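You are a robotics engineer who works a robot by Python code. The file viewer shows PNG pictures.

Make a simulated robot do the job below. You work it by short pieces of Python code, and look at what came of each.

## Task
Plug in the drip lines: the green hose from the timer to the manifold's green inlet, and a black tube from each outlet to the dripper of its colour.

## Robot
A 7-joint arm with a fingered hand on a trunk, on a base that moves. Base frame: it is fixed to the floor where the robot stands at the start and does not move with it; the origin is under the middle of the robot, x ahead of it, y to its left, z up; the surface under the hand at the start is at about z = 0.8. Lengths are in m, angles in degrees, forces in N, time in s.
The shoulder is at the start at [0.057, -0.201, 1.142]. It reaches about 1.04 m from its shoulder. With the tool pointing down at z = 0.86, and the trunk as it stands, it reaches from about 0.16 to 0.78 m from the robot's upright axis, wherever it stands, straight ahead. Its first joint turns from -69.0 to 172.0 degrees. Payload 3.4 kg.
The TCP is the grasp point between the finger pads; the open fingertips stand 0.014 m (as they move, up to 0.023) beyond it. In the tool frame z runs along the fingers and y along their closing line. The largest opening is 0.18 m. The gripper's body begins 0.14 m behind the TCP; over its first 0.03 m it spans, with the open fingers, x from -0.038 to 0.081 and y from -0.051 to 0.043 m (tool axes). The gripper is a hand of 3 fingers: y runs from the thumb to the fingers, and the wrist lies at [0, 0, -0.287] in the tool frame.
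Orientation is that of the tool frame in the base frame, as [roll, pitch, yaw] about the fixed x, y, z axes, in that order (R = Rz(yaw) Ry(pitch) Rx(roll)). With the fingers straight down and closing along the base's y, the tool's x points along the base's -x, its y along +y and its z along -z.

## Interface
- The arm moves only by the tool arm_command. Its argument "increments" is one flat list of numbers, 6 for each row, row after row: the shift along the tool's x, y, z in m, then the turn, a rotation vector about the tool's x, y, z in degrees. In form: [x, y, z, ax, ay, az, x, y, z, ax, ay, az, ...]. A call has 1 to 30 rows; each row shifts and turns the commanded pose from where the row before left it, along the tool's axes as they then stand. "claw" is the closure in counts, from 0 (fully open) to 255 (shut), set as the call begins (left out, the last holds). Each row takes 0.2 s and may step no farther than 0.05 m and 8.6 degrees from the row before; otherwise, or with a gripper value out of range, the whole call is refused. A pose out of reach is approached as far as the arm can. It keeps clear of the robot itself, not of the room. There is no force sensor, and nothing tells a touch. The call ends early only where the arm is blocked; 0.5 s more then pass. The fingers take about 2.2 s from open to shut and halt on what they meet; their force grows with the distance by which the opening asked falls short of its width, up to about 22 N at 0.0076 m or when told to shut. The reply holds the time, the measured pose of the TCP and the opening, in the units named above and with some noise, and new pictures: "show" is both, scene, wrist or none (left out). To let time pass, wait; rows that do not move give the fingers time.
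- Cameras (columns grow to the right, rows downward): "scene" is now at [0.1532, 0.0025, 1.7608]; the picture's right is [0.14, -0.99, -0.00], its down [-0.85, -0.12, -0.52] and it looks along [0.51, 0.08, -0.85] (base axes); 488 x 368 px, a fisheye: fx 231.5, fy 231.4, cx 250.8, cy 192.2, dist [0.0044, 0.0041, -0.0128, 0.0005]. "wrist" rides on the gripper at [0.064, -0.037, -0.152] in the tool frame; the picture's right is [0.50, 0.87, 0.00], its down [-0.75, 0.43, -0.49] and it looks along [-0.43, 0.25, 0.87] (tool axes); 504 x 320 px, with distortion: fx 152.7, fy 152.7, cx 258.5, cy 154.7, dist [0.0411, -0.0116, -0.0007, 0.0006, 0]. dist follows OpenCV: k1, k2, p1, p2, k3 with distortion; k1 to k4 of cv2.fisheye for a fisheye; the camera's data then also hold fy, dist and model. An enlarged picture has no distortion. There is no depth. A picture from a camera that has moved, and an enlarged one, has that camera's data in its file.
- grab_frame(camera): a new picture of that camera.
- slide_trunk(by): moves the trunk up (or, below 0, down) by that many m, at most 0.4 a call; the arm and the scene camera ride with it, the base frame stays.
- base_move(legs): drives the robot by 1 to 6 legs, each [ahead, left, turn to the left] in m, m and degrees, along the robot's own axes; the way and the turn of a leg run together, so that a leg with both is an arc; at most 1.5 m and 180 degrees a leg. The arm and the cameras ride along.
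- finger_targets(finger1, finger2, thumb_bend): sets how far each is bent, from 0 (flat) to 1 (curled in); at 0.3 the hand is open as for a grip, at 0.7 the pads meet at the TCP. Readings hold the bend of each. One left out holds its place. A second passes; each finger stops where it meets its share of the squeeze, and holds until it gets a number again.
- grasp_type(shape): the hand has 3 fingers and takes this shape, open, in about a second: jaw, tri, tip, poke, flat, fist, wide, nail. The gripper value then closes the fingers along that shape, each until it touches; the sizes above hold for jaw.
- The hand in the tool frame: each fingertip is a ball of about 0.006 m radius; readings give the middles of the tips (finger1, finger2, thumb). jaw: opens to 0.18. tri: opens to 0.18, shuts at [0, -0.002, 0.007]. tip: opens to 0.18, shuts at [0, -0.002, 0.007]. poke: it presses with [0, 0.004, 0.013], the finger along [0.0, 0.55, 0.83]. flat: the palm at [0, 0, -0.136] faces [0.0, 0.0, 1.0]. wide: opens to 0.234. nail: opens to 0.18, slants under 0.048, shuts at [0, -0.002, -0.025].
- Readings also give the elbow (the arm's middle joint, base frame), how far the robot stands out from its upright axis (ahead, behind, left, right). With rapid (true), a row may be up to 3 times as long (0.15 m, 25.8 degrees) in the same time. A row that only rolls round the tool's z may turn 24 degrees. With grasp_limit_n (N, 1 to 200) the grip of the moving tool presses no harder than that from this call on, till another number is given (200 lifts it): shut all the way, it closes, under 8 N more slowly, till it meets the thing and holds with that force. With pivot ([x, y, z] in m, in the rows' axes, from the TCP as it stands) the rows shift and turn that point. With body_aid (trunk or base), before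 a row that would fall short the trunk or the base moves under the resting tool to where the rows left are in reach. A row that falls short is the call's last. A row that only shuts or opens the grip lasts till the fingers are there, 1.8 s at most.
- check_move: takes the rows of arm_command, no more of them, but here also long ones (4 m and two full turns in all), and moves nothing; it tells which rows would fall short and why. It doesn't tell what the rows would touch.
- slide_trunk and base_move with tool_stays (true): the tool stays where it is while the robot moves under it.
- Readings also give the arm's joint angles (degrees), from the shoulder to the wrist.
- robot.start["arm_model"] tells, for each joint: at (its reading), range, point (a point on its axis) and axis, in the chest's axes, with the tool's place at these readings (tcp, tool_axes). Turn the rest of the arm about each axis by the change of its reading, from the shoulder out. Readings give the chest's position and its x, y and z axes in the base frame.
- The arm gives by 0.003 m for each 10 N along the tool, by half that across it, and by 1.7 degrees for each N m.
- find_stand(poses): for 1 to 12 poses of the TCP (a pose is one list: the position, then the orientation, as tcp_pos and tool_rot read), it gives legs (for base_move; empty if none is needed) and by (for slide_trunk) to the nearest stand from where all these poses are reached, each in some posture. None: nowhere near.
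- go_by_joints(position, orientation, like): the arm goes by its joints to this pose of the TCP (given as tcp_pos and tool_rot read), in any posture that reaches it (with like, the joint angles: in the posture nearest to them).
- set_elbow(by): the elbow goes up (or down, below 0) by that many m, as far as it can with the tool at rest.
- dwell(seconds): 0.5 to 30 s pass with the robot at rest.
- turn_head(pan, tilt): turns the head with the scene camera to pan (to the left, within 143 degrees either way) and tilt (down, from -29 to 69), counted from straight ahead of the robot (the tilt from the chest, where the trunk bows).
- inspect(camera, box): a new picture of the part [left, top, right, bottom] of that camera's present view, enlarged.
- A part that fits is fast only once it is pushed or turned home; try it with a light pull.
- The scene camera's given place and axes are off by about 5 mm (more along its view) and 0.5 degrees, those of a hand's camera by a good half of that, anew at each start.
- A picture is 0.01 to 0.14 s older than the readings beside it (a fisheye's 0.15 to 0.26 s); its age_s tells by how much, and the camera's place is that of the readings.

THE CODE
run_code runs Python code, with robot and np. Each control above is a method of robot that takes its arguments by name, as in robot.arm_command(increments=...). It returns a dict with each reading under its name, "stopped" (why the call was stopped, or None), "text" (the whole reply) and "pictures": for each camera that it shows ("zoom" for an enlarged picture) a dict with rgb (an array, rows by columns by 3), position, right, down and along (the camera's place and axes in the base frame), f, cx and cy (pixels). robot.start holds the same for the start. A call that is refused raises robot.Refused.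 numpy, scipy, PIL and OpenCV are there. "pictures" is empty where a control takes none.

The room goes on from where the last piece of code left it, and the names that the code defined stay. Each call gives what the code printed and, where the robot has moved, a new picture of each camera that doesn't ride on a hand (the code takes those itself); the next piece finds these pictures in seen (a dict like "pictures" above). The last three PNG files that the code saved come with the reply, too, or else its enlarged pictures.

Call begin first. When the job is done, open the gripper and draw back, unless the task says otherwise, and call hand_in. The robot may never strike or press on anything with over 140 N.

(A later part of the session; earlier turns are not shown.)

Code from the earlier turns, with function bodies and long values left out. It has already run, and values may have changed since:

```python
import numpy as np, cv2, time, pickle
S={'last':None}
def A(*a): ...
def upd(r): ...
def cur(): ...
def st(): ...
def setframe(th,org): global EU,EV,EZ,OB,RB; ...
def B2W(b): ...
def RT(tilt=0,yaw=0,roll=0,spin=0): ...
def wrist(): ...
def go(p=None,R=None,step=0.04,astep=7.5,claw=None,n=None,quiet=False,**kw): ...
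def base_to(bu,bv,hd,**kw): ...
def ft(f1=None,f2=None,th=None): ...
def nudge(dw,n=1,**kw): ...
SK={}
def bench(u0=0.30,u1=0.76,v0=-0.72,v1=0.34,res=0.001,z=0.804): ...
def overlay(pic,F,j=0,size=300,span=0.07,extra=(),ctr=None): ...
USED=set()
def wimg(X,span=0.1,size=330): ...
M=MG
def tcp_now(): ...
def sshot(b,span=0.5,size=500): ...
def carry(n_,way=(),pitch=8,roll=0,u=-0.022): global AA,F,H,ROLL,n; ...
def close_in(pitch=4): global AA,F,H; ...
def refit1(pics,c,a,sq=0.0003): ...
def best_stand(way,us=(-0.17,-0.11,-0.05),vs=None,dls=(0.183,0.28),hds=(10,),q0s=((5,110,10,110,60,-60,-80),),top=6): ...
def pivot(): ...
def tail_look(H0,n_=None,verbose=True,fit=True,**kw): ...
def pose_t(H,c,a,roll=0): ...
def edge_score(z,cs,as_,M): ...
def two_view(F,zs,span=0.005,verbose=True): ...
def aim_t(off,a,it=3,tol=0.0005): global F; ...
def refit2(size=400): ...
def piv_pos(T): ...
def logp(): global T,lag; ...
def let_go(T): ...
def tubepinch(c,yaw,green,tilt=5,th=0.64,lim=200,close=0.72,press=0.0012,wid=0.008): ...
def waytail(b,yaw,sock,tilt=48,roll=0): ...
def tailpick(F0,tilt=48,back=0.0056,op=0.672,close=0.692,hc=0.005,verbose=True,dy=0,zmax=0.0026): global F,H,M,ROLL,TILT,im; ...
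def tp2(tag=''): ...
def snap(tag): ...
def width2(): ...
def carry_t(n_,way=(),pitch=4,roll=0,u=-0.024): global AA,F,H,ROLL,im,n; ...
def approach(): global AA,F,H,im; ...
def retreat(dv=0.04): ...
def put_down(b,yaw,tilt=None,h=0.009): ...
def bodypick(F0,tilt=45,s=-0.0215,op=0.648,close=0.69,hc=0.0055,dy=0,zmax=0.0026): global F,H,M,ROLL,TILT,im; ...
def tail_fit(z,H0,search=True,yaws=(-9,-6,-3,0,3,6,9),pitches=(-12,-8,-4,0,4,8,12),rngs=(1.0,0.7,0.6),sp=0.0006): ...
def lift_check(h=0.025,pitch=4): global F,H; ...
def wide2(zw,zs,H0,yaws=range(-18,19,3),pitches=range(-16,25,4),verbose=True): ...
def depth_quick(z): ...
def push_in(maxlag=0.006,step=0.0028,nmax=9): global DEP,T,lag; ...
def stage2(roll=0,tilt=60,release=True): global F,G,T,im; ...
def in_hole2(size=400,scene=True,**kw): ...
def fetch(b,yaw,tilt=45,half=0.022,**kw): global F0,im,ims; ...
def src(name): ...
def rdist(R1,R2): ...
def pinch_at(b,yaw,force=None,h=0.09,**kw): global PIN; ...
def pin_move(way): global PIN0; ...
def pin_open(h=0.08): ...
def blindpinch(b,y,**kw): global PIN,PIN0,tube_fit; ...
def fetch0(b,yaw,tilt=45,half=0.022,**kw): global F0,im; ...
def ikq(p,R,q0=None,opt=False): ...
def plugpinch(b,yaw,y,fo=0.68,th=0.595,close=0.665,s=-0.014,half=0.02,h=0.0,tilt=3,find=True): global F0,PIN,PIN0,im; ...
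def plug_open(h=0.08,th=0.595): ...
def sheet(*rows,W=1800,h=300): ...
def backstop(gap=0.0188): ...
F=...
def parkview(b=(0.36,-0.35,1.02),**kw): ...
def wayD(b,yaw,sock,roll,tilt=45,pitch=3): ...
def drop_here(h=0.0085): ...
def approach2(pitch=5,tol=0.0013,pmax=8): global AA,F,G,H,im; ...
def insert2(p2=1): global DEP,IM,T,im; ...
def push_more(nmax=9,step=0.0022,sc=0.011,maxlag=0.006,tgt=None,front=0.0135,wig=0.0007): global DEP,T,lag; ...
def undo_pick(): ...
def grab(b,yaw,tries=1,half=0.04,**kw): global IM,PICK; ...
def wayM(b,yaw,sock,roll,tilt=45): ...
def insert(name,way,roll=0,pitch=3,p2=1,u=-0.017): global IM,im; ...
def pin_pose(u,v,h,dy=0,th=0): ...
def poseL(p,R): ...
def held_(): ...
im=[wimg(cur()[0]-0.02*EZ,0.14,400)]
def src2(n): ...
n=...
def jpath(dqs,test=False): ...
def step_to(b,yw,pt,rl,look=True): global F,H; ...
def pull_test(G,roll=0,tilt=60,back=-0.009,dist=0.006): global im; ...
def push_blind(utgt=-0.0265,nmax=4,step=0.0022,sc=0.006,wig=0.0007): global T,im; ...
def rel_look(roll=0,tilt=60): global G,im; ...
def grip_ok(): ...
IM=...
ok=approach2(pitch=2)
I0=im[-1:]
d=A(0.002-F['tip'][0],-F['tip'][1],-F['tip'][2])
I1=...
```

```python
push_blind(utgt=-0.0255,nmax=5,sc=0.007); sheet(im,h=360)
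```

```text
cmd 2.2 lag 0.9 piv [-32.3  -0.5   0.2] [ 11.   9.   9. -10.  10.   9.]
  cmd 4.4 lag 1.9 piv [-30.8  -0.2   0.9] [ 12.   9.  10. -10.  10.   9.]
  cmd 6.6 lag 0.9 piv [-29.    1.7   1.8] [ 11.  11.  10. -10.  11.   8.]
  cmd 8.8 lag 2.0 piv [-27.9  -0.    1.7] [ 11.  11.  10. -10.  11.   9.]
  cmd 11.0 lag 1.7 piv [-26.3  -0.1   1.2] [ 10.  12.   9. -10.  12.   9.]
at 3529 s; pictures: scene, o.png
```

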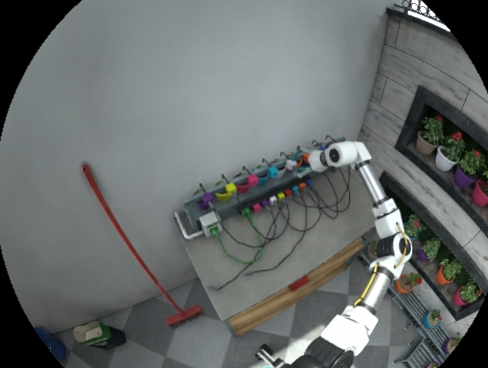

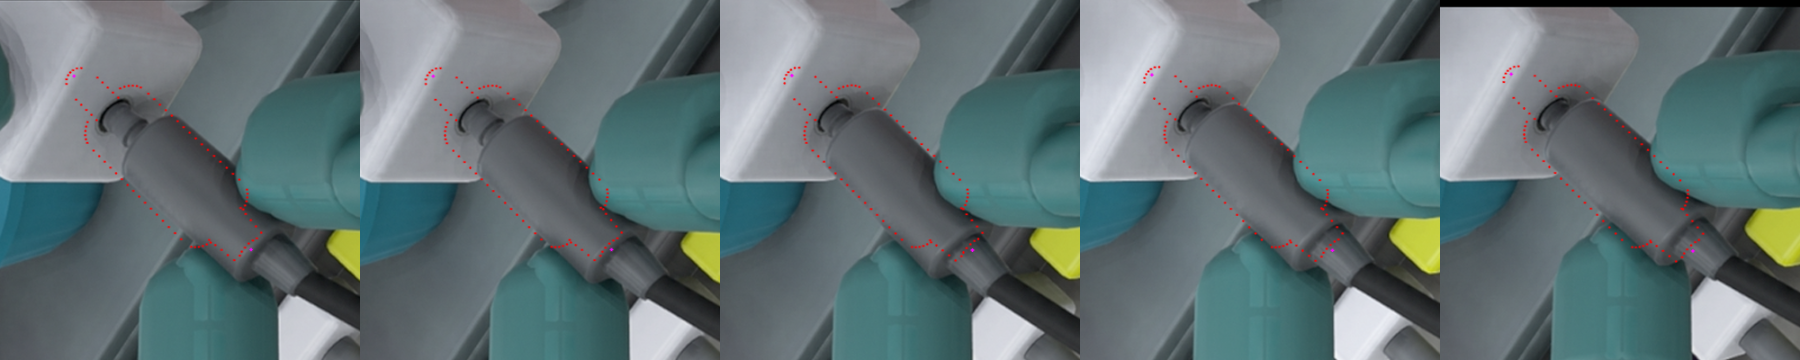

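```python
push_blind(utgt=-0.0225,nmax=2,sc=0.007); I1=list(im); sheet(im,h=400)
```

```text
cmd 3.9 lag 2.1 piv [-24.5  -0.3   1.4] [ 10.  12.   9. -10.  12.   9.]
  cmd 6.1 lag 1.8 piv [-22.2   0.3   1.1] [ 10.  12.   9. -10.  13.   9.]
at 3531 s; pictures: scene, o.png
```

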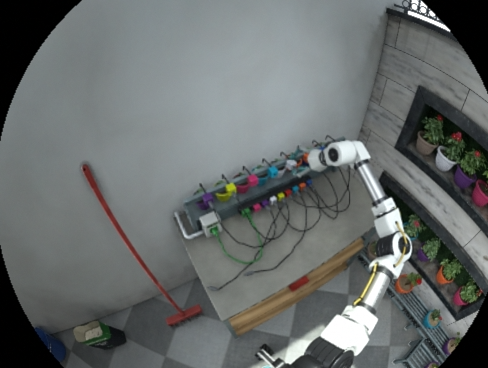

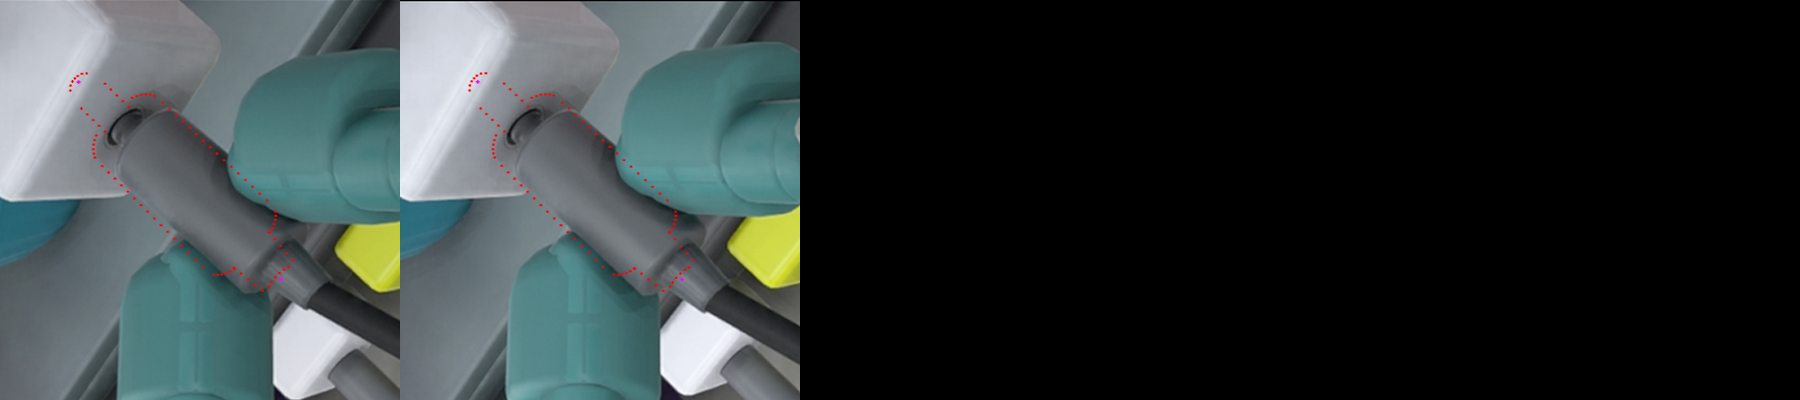

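```python
rel_look(); st(); sheet(im,h=400)
```

```text
in hole [1.7 7.  2.  4. ] [15, 37] rms 0.86 gap 4.9 tip [ 6.9 -0.2  0.1] [-0.2  3.2]
t 3535.3 p [0.6776, -0.1448, 1.0487] rot [-119.9, 0.0, -81.3] w 0.0339 q [-26.4, 77.3, 66.3, 88.9, -97.8, 57.2, -4.6] base [-0.1275, 0.3004, 18.9] trunk [-0.197, 0.346]
at 3535 s; pictures: scene, o.png
```

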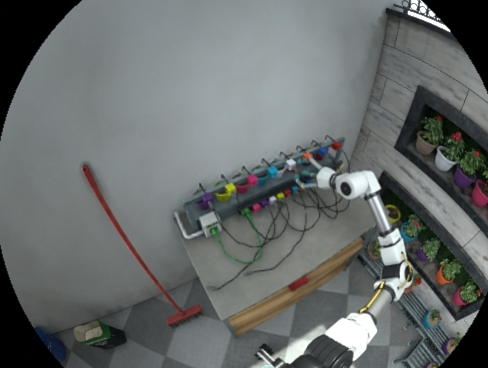

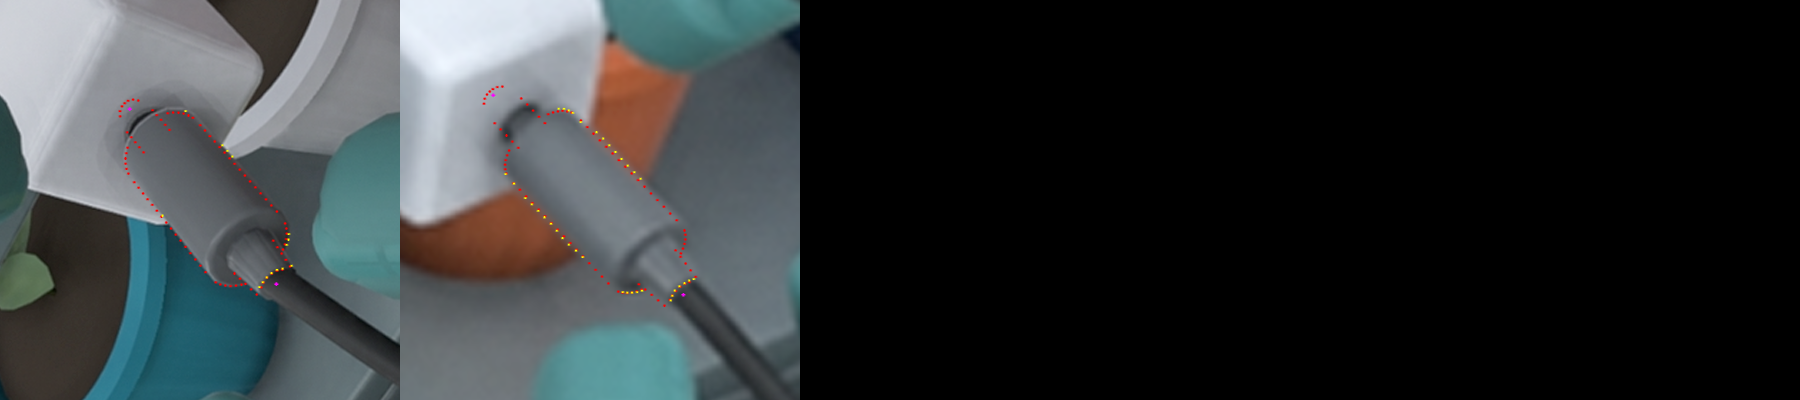

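```python
G=stage2(roll=0,release=False); st(); sheet(im)
```

```text
in hole [1.6 7.  2.  4. ] [13, 30] rms 0.65 gap 5.0 tip [ 6.8  0.  -0.1] [0.3 2.4]
pinch err [-0.3  0.4  0.3] 2
 [  8.4   4.3   6.7  -7.6   3.4   7.3  -0.2 -36.2   7.1] [0.69, 0.69, 0.57]
  cmd 2.8 lag 1.8 piv [-38.7   1.    0.7] [ 8.  4.  7. -8.  4.  8.] depth [ 1.1 12.5 -2.  -2. ]
  cmd 5.6 lag 3.0 piv [-38.2  -0.1  -1.6] [ 7.  6.  8. -8.  6.  7.] depth [ 1.2 12.5  4.  -2. ]
  cmd 8.4 lag 3.9 piv [-35.6   1.5  -1.4] [  7.   7.   8. -10.   7.   9.] depth [ 1.1 11.   2.   1. ]
  cmd 11.2 lag 3.6 piv [-34.1  -1.8  -0.9] [  9.   9.   8. -10.  10.   8.] depth [ 1.1 12.5  4.  -2. ]
  cmd 14.0 lag 3.5 piv [-32.4   0.3   0.7] [  8.   8.   5. -10.   9.   7.] depth [ 1.1 12.5  2.   1. ]
  cmd 16.8 lag -1.9 piv [-19.5  -2.3  12. ] [ 9.  2.  7. -5. -2.  6.] depth [ 1.2 12.5 -2.   4. ]
in hole [ 1.5 12.   0.   4. ] [12, 29] rms 0.77 gap -0.1 tip [11.8 -0.2  0.9] [-1.6  4.1]
t 3549.7 p [0.6941, -0.1456, 1.0488] rot [-120.1, -0.1, -81.3] w 0.0314 q [-25.7, 80.0, 63.3, 85.7, -96.4, 55.0, -5.2] base [-0.1274, 0.3005, 18.9] trunk [-0.197, 0.346]
at 3550 s; pictures: scene, o.png
```

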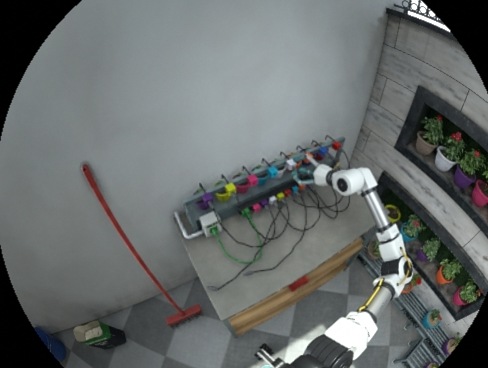

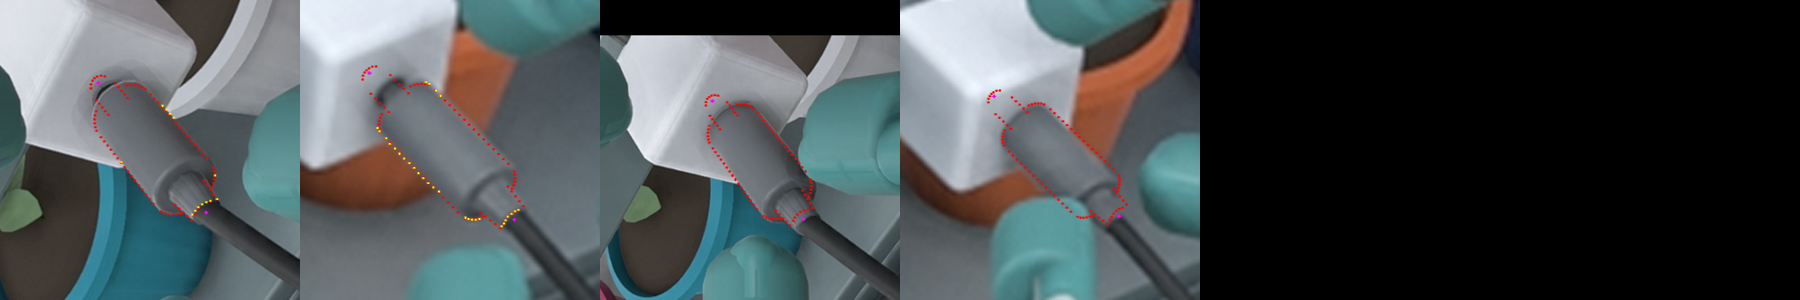

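```python
nudge(-0.006*EU+0.003*EZ); G=in_hole2(size=300)
G['c']=SK[n].copy(); G['a']=EU.copy()
G=pull_test(G,roll=0,dist=0.0075); sheet(im)
```

```text
in hole [ 1.5 12.  -2.   4. ] [16, 23] rms 0.70 gap -0.3 tip [12.  -0.7  0.6] [-3.3  3.7]
pinched [ 11.2   4.8   7.4 -10.5   4.3   8.1  -0.2 -36.2   7.1] [0.68, 0.67, 0.57]
piv [-19.5   0.1   1.3] depth [ 1.3 12.5  0.   1. ] [ 11.3   3.7   7.  -11.    4.5   8.   -0.2 -36.2   7.1] [0.68, 0.68, 0.57]
piv [-19.9   0.3   1.3] depth [ 1.3 12.5  0.   1. ] [ 11.3   3.7   7.  -11.    4.5   8.   -0.2 -36.2   7.1] [0.68, 0.68, 0.57]
piv [-23.   -0.3   1.7] depth [ 1.3 12.5  0.   1. ] [ 11.3   3.7   7.  -11.    4.5   8.   -0.2 -36.2   7.1] [0.68, 0.68, 0.57]
in hole [ 1.5 12.5  0.  -2. ] [11, 29] rms 0.67 gap -0.1 tip [11.9 -0.4 -0.5] [-2.4 -1.9]
at 3560 s; pictures: scene, o.png
```

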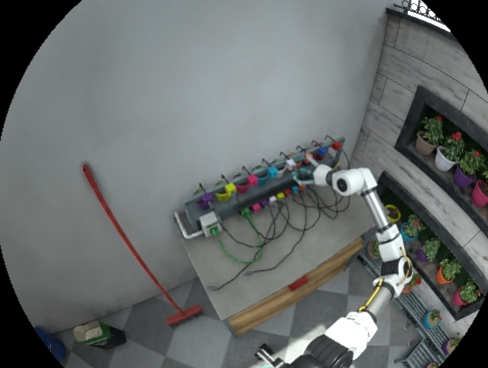

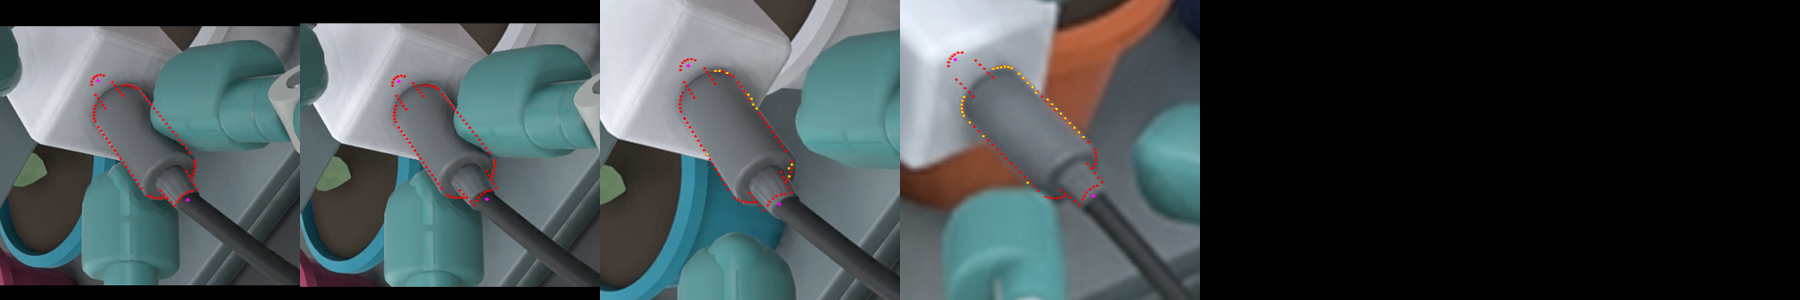

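```python
USED.add('Dwhite')
nudge(-0.02*EU+0.05*EZ,3); nudge(-0.10*EU+0.04*EZ,3)
r=go(B2W([0.48,-0.32,1.15]),RT(50,5,0,-90),step=0.03); st()
base_to(-0.16,0.41,10); upd(robot.dwell(seconds=3)); st()
sheet([bench(0.3,0.76,-0.55,0.34,0.0006)],[sshot((0.55,-0.15,0.9),0.5,600)],h=600,W=1900)
```

```text
t 3563.5 p [0.5233, -0.2416, 1.1479] rot [-129.6, 0.2, -76.0] w 0.0341 q [-18.7, 76.9, 91.3, 79.6, -97.9, 98.8, -21.6] base [-0.1274, 0.3005, 18.9] trunk [-0.197, 0.346]
base [-0.1609  0.3997 10.03  ]
t 3570.1 p [0.4302, -0.168, 1.1473] rot [-130.2, 0.1, -76.1] w 0.0341 q [-18.8, 77.1, 91.2, 79.3, -98.1, 99.0, -21.7] base [-0.2207, 0.3705, 18.9] trunk [-0.201, 0.342]
at 3570 s; pictures: scene, o.png
```

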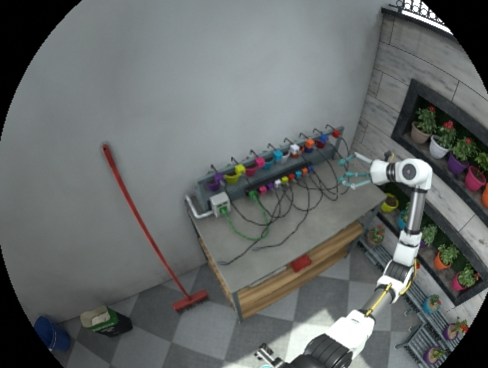

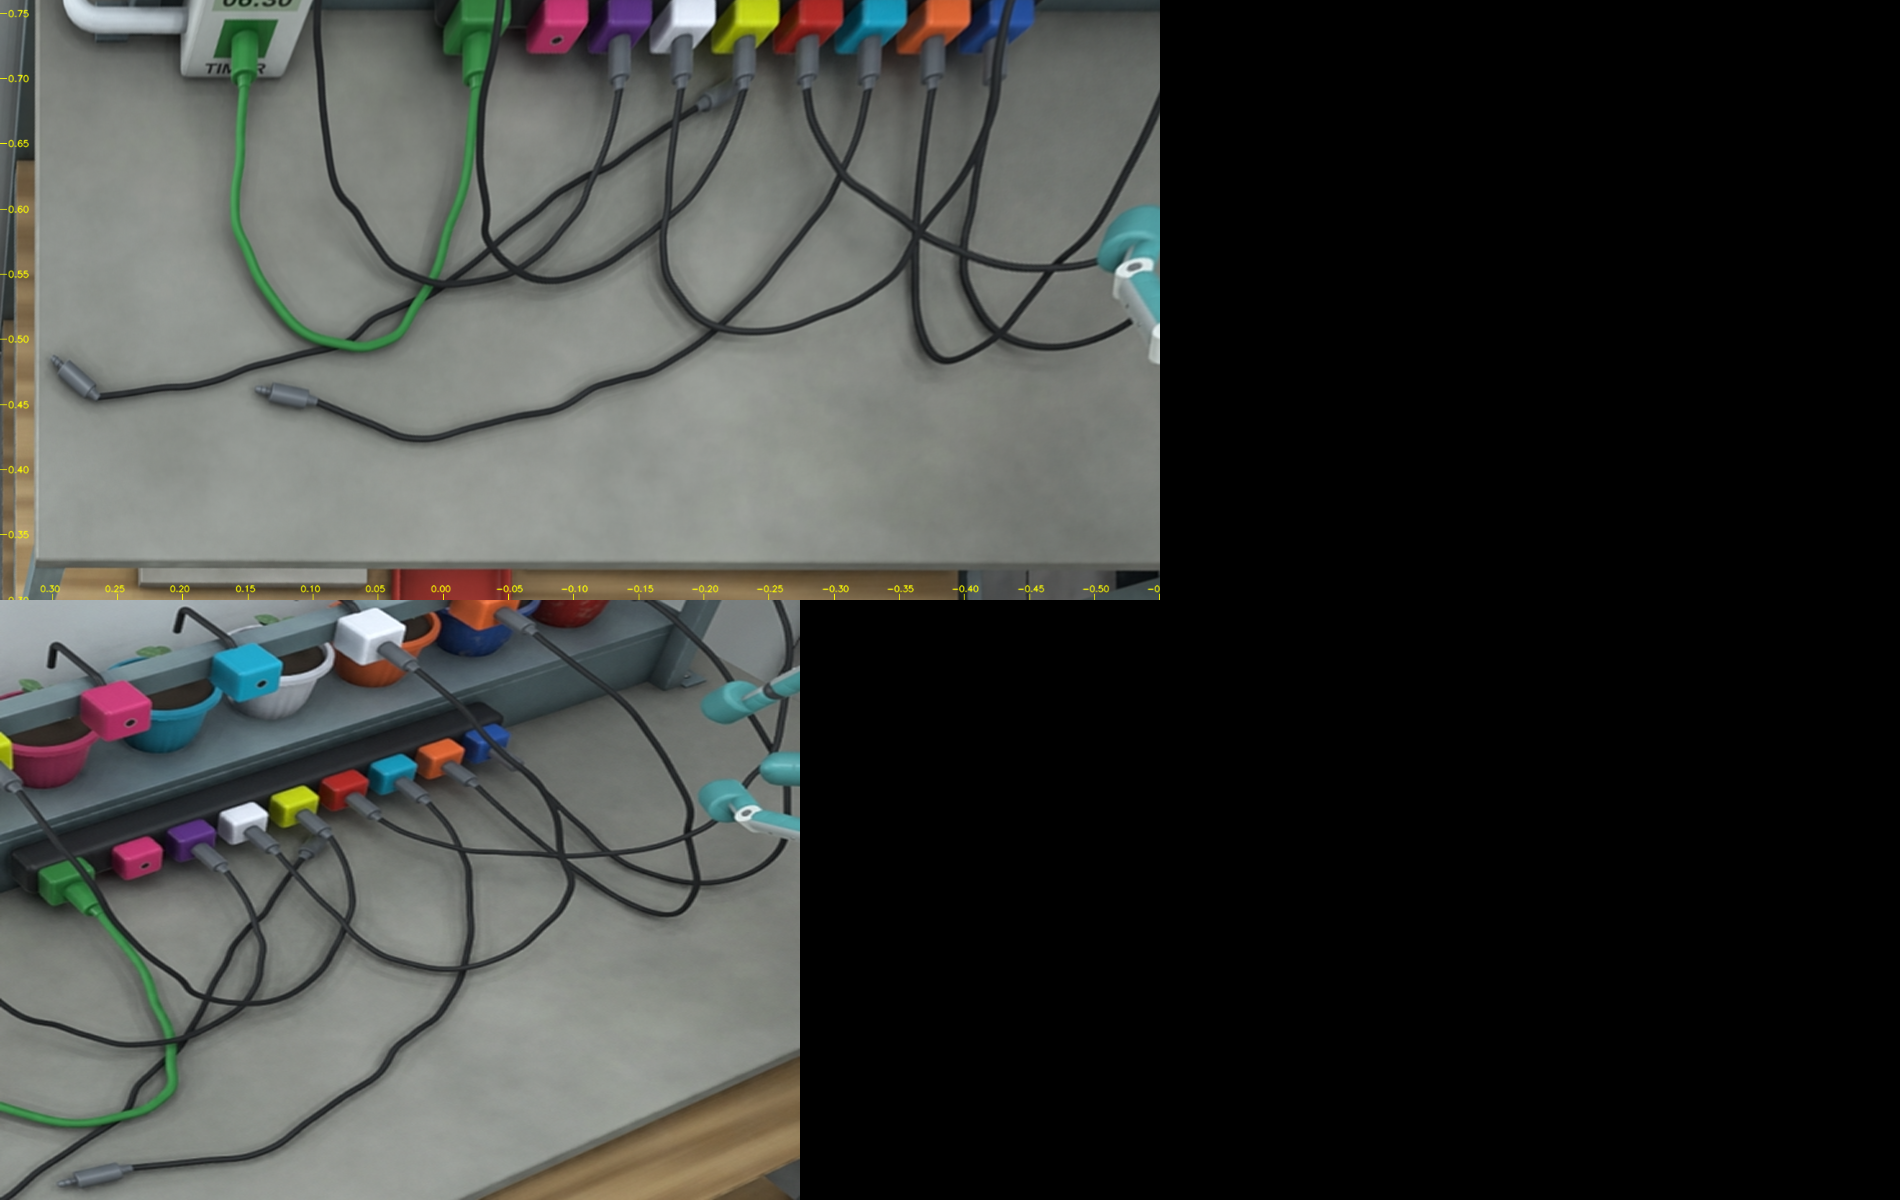

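```python
r=go(B2W([0.43,-0.02,1.06]),RT(30,0,0,-90),step=0.035); st()
r=go(B2W([0.45,0.11,0.92]),RT(3,78,0,0),step=0.035); st()
r=robot.set_elbow(by=0.1); upd(r); st()
P=plugpinch((0.456,0.119),78,78,close=0.68); print(P); I1=list(im)
if P is not None:
    y0=P[1]; ok=pin_move([(0.452,0.119,0.006,0),(0.412,0.115,0.006,80-y0),(0.412,0.115,0.0003,80-y0)])
    I1.append(wimg(cur()[0],0.12,300)); plug_open(0.09)
st(); sheet(I1,[wrist()['rgb'],bench(0.3,0.76,-0.35,0.34)],h=400)
```

```text
t 3572.1 p [0.4273, 0.0453, 1.0591] rot [-150.0, 0.2, -81.3] w 0.0341 q [-24.6, 87.9, 74.5, 102.7, -94.0, 100.1, 18.7] base [-0.2206, 0.3705, 18.9] trunk [-0.201, 0.342]
t 3574.0 p [0.4259, 0.1791, 0.9202] rot [179.8, 3.0, -93.1] w 0.0341 q [-42.3, 110.7, 61.5, 91.5, -75.9, 93.6, 41.8] base [-0.2206, 0.3705, 18.9] trunk [-0.201, 0.342]
t 3575.7 p [0.4262, 0.1795, 0.92] rot [179.8, 3.0, -93.1] w 0.0341 q [-16.4, 122.6, 20.6, 92.7, -59.4, 77.0, 35.1] base [-0.2208, 0.3705, 18.9] trunk [-0.195, 0.347]
plug [0.4555 0.1176 0.8072] 78 sc 2.02 [79]
z 0.2 0.2
width 20.8 [  9.6   8.5   7.1 -10.    7.9   7.8  -0.6 -12.6   8.6] [0.67, 0.67, 0.68]
(array([0.4229, 0.1859, 0.8086]), np.float64(77.99486657557476))
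True width 21.2
True width 21.2
True width 21.2
t 3588.6 p [0.3847, 0.1772, 0.9066] rot [179.9, 3.6, -91.0] w 0.0232 q [-9.5, 118.1, 16.3, 101.2, -62.7, 76.5, 37.2] base [-0.2207, 0.3705, 18.9] trunk [-0.195, 0.347]
at 3589 s; pictures: scene, o.png
```

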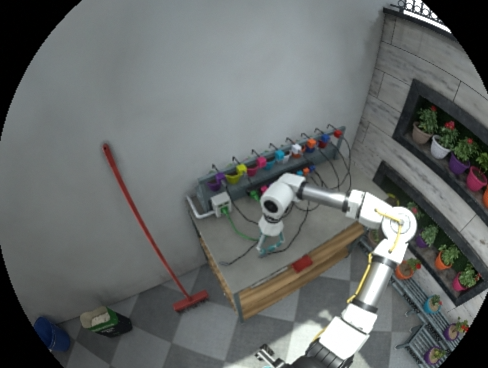

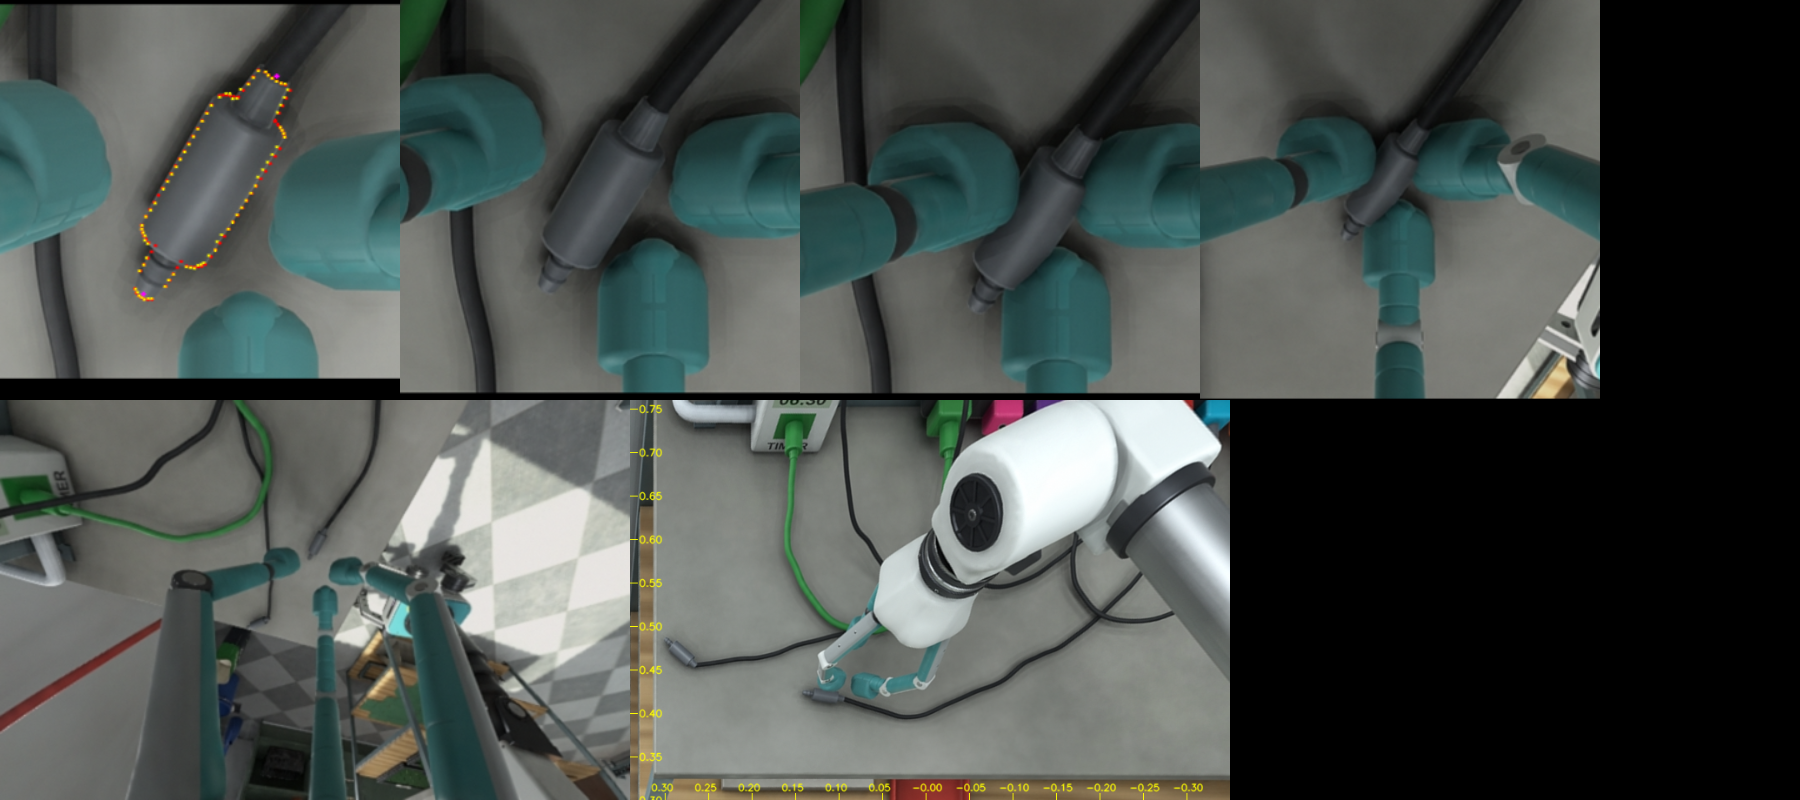

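```python
r=go(B2W([0.41,0.08,0.92]),RT(25,80,0,-45),step=0.03); r=go(B2W([0.41,0.08,0.90]),RT(42,80,0,-90),step=0.03); st()
ok=grab((0.418,0.116),80,tries=3,tilt=45,s=-0.021,th=0.56,half=0.025); print(ok); st(); sheet(IM)
```

```text
t 3592.3 p [0.3941, 0.1425, 0.8994] rot [-138.1, -0.2, -1.2] w 0.0232 q [7.1, 74.6, 20.1, 89.4, -66.1, 91.8, -69.9] base [-0.2207, 0.3705, 18.9] trunk [-0.195, 0.347]
hunt [0.423 0.129 0.809] 80 1.61
bodypick err mm: s -0.7 y 1.1 z 2.2 [64] plug z 6.6 [[0.0168, 0.0093, 0.0068], [-0.0165, 0.0095, 0.0071]]
   now s -1.2 y 1.3 z 1.9 [[0.0155, 0.0089, 0.0082], [-0.0165, 0.0095, 0.0071]]
   now s -0.6 y 1.6 z 1.4 [[0.0169, 0.0088, 0.006], [-0.0162, 0.0078, 0.0067]]
a [ 11.5  10.8   5.7 -12.9  10.    5.6  -0.9 -37.3   7.5] [0.66, 0.66, 0.56]
b z 818.0 [ 11.    7.7   8.1 -11.    6.9   8.4  -0.9 -37.3   7.5] [0.67, 0.67, 0.56]
3605.8  ang [87.6  5. ] inhand [ 6.2 43.1] e [-6.6 -0.9 -0.3] [52] rms 0.55 sc 1.66 piv [1.2 0.1 5.6]
width 22.3 [ 12.3  -1.2   5.2 -10.    1.4   6.1  -0.9 -37.3   7.5] [0.69, 0.69, 0.56]
bad grip
hunt [0.423 0.135 0.809] 85 1.72
bodypick err mm: s 0.4 y 1.5 z 2.1 [69] plug z 6.0 [[0.0174, 0.0089, 0.0073], [-0.0168, 0.0092, 0.0067]]
   now s -0.2 y 0.9 z 3.5 [[0.017, 0.0097, 0.0076], [-0.0155, 0.009, 0.0076]]
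   now s -0.9 y 0.9 z 0.2 [[0.0161, 0.0072, 0.0066], [-0.0165, 0.0089, 0.0058]]
a [ 11.9   7.    7.  -12.    5.7   8.2  -0.9 -37.3   7.5] [0.67, 0.67, 0.56]
b z 817.5 [ 11.9   7.    7.   -9.5   5.7   8.3  -0.9 -37.3   7.5] [0.67, 0.68, 0.56]
3622.1  ang [72.5  0.2] inhand [-11.6  48.5] e [-6.6  0.3 -1.4] [46] rms 0.62 sc 1.65 piv [ 1.9 13.4  7.8]
width 21.6 [ 12.7  15.3   6.7  -8.9  11.4   9.   -0.9 -37.3   7.5] [0.65, 0.66, 0.56]
bad grip
hunt [0.422 0.138 0.809] 87 1.77
bodypick err mm: s -0.6 y -0.3 z 2.7 [71] plug z 6.6 [[0.017, 0.0096, 0.0071], [-0.0162, 0.0105, 0.0066]]
   now s -0.7 y -0.3 z 2.4 [[0.0167, 0.0089, 0.0082], [-0.0173, 0.0092, 0.0079]]
   now s -0.5 y 0.2 z 1.1 [[0.0167, 0.0075, 0.0062], [-0.0171, 0.0067, 0.0072]]
a [ 15.2   7.5   4.6 -16.3   6.8   4.8  -0.9 -37.3   7.5] [0.66, 0.65, 0.56]
b z 817.8 [ 11.8   8.    5.9  -9.7   7.7   6.5  -0.9 -37.3   7.5] [0.67, 0.67, 0.56]
3639.2  ang [86.5  2.5] inhand [-1.5 45.6] e [-6.9 -0.9 -0.3] [54] rms 0.71 sc 1.77 piv [-0.4 11.6  7.8]
width 22.1 [ 10.7  11.7   7.3 -11.4  11.6   8.3  -0.9 -37.3   7.5] [0.66, 0.66, 0.56]
True
t 3639.2 p [0.3977, 0.1781, 0.8279] rot [-131.9, 0.1, 6.9] w 0.0351 q [16.6, 72.0, -0.5, 83.8, -60.9, 87.0, -83.9] base [-0.2206, 0.3704, 18.9] trunk [-0.195, 0.347]
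at 3639 s; pictures: scene, o.png
```

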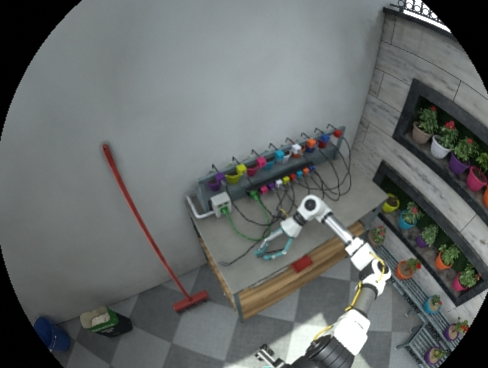

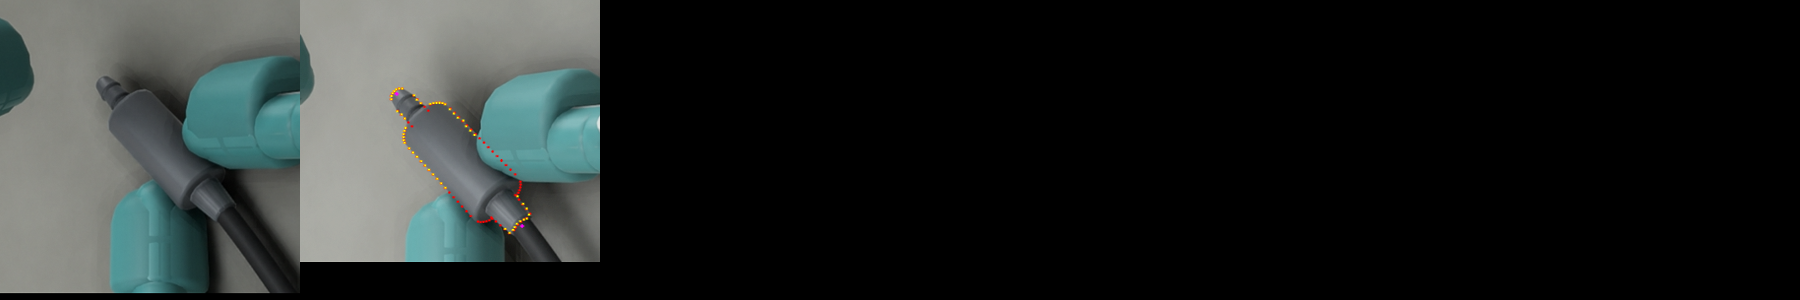

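```python
IM=[]
ok=step_to([0.39,0.08,0.89],75,4,0) and step_to([0.40,0.02,0.99],50,6,5) and step_to([0.47,-0.05,1.06],22,6,10)
if ok: base_to(-0.10,0.38,10); upd(robot.dwell(seconds=4)); st()
sheet(IM,[sshot((0.55,-0.15,0.92),0.5,600),wrist()['rgb']],h=400)
```

```text
3640.4  ang [75.3  5.1] inhand [-0.9 44.4] e [-7.1 -1.2  0.3] [45] rms 0.47 sc 1.76 piv [-0.4 11.6  7.8]
True w 22.1 [ 10.7  11.7   7.3 -11.4  11.6   8.3  -0.9 -37.3   7.5] [0.66, 0.66, 0.56]
   q [-6.9, 67.3, 37.9, 91.6, -64.0, 92.8, -70.1]
3641.9  ang [53.2  7.8] inhand [ 2.2 42.6] e [-7.4 -1.1  0.1] [48] rms 0.61 sc 1.83 piv [-0.  11.7  7.8]
True w 22.3 [ 11.1  10.6   8.  -11.2  12.8   7.6  -0.9 -37.3   7.5] [0.66, 0.66, 0.56]
   q [-9.0, 66.4, 58.1, 93.9, -69.7, 95.7, -42.5]
3643.4  ang [22.1 12.6] inhand [ 3.3 36.3] e [-7.3 -0.8 -0.3] [58] rms 0.83 sc 2.00 piv [-0.  11.7  7.8]
True w 22.3 [ 11.1  10.6   8.  -11.2  12.8   7.6  -0.9 -37.3   7.5] [0.66, 0.66, 0.56]
   q [-8.4, 74.7, 63.9, 91.2, -81.8, 89.1, -13.1]
base [-0.1007  0.387  10.03  ]
t 3650.8 p [0.5187, 0.002, 1.0722] rot [-131.5, 10.1, -60.4] w 0.0351 q [-8.4, 74.7, 64.0, 91.3, -81.8, 89.1, -13.2] base [-0.1593, 0.367, 18.9] trunk [-0.195, 0.347]
at 3651 s; pictures: scene, o.png
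```

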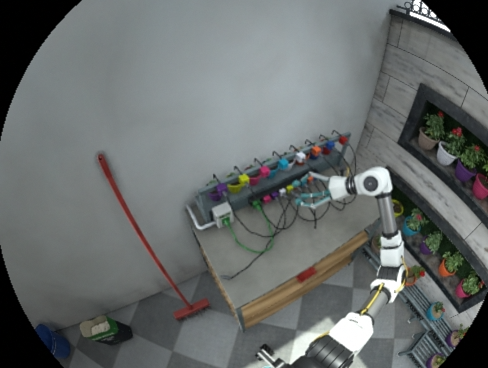

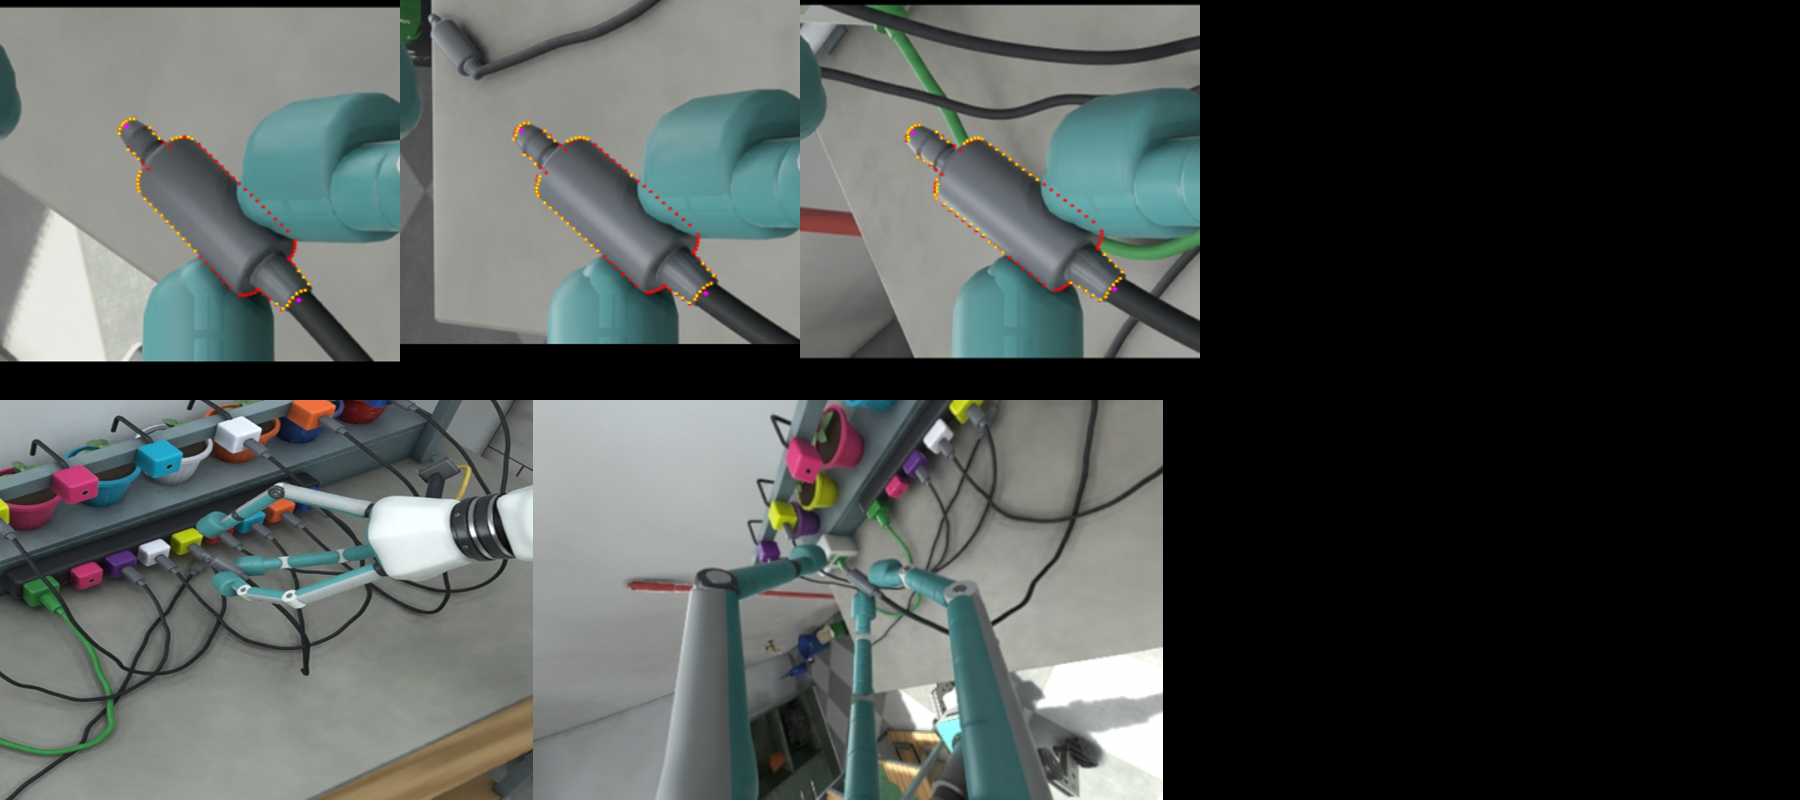

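```python
IM=[]
ok=step_to([0.58,-0.125,1.055],5,7,20)
if ok:
    ok=carry_t('Dcyan',way=[([0.64,-0.147,1.04],0,6,22)],pitch=5,roll=22,u=-0.017); IM+=list(im); tp2()
if ok:
    ok=approach2(pitch=3); tp2(); IM+=im[-1:]
print(ok); st(); sheet(IM,h=360)
```

```text
3652.6  ang [ 4.2 10.3] inhand [ 3.5 33.2] e [-7.4 -0.9 -0.2] [57] rms 0.70 sc 1.79 piv [-0.  11.7  7.8]
True w 22.3 [ 11.1  10.6   8.  -11.2  12.8   7.6  -0.9 -37.3   7.5] [0.66, 0.66, 0.56]
   q [-9.6, 82.0, 58.6, 79.3, -82.4, 84.4, -1.3]
True width 22.0 [-21.1, 99.6, 44.4, 58.5, -62.4, 70.9, -7.8]
3654.7 holes 2 True tip [-17.6   0.4  -1.1] ang [-0.3  5.1] inhand [ 3.1 33. ] e [-6.6 -1.3 -0.1] [57] rms 0.70 sc 1.59 piv [-0.2 12.4  7.2]
two views: t [1.5 2. ] sc 0.99 [56, 2] rms 0.61 tip [-17.5   0.4  -1.2] [-0.2  4.9] e [-6.6 -1.3 -0.1] sd [0.1  0.15 0.15 0.39 0.42]
 [ 10.8  12.    6.7 -11.2  12.8   7.6  -0.9 -37.3   7.5] [0.66, 0.66, 0.56]
  aim [-7.8 -0.   0.7] [-0.2  2.9] 2 True
two views: t [ 1.5 -0.5] sc 0.71 [2, 3] rms 0.32 tip [-8.3  2.4 -0.8] [2.1 3.2] e [-21.7   5.3 -11.4] sd [0.22 0.22 0.2  1.   1.5 ]
poor fit
 [  9.   -6.4   6.2  -8.6  -6.    5.7   0.5 -31.9   6.5] [0.7, 0.71, 0.58]
False
t 3655.7 p [0.6816, -0.0477, 1.0432] rot [-145.3, 21.8, -83.7] w 0.012 q [-25.2, 104.2, 43.3, 52.7, -56.9, 71.8, -10.0] base [-0.1594, 0.3671, 18.9] trunk [-0.195, 0.347]
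at 3656 s; pictures: scene, o.png
```

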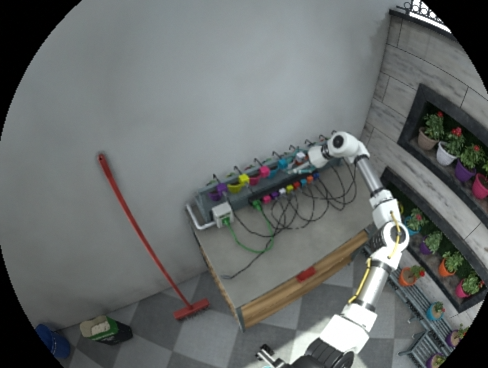

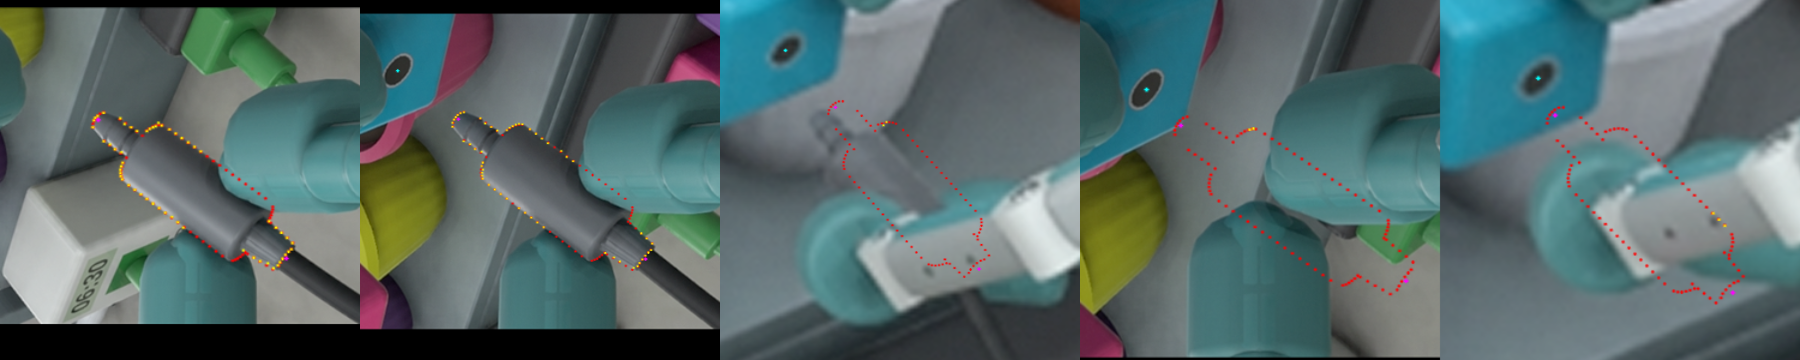

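```python
nudge(-0.02*EU+0.015*EZ,2); ft(0.64,0.64,0.58); nudge(-0.03*EU+0.04*EZ,3); r=go(B2W([0.50,-0.25,1.15]),RT(48,5,0,-90),step=0.03); st()
sheet([bench(0.3,0.76,-0.55,0.34,0.0006)],[wrist()['rgb'],sshot((0.55,-0.15,0.85),0.4,600)],h=600,W=1900)
```

```text
t 3661.0 p [0.5327, -0.1711, 1.1491] rot [-131.6, 0.3, -75.8] w 0.0336 q [7.7, 81.2, 66.0, 73.4, -102.5, 99.9, -22.7] base [-0.1593, 0.367, 18.9] trunk [-0.195, 0.347]
at 3661 s; pictures: scene, o.png
```

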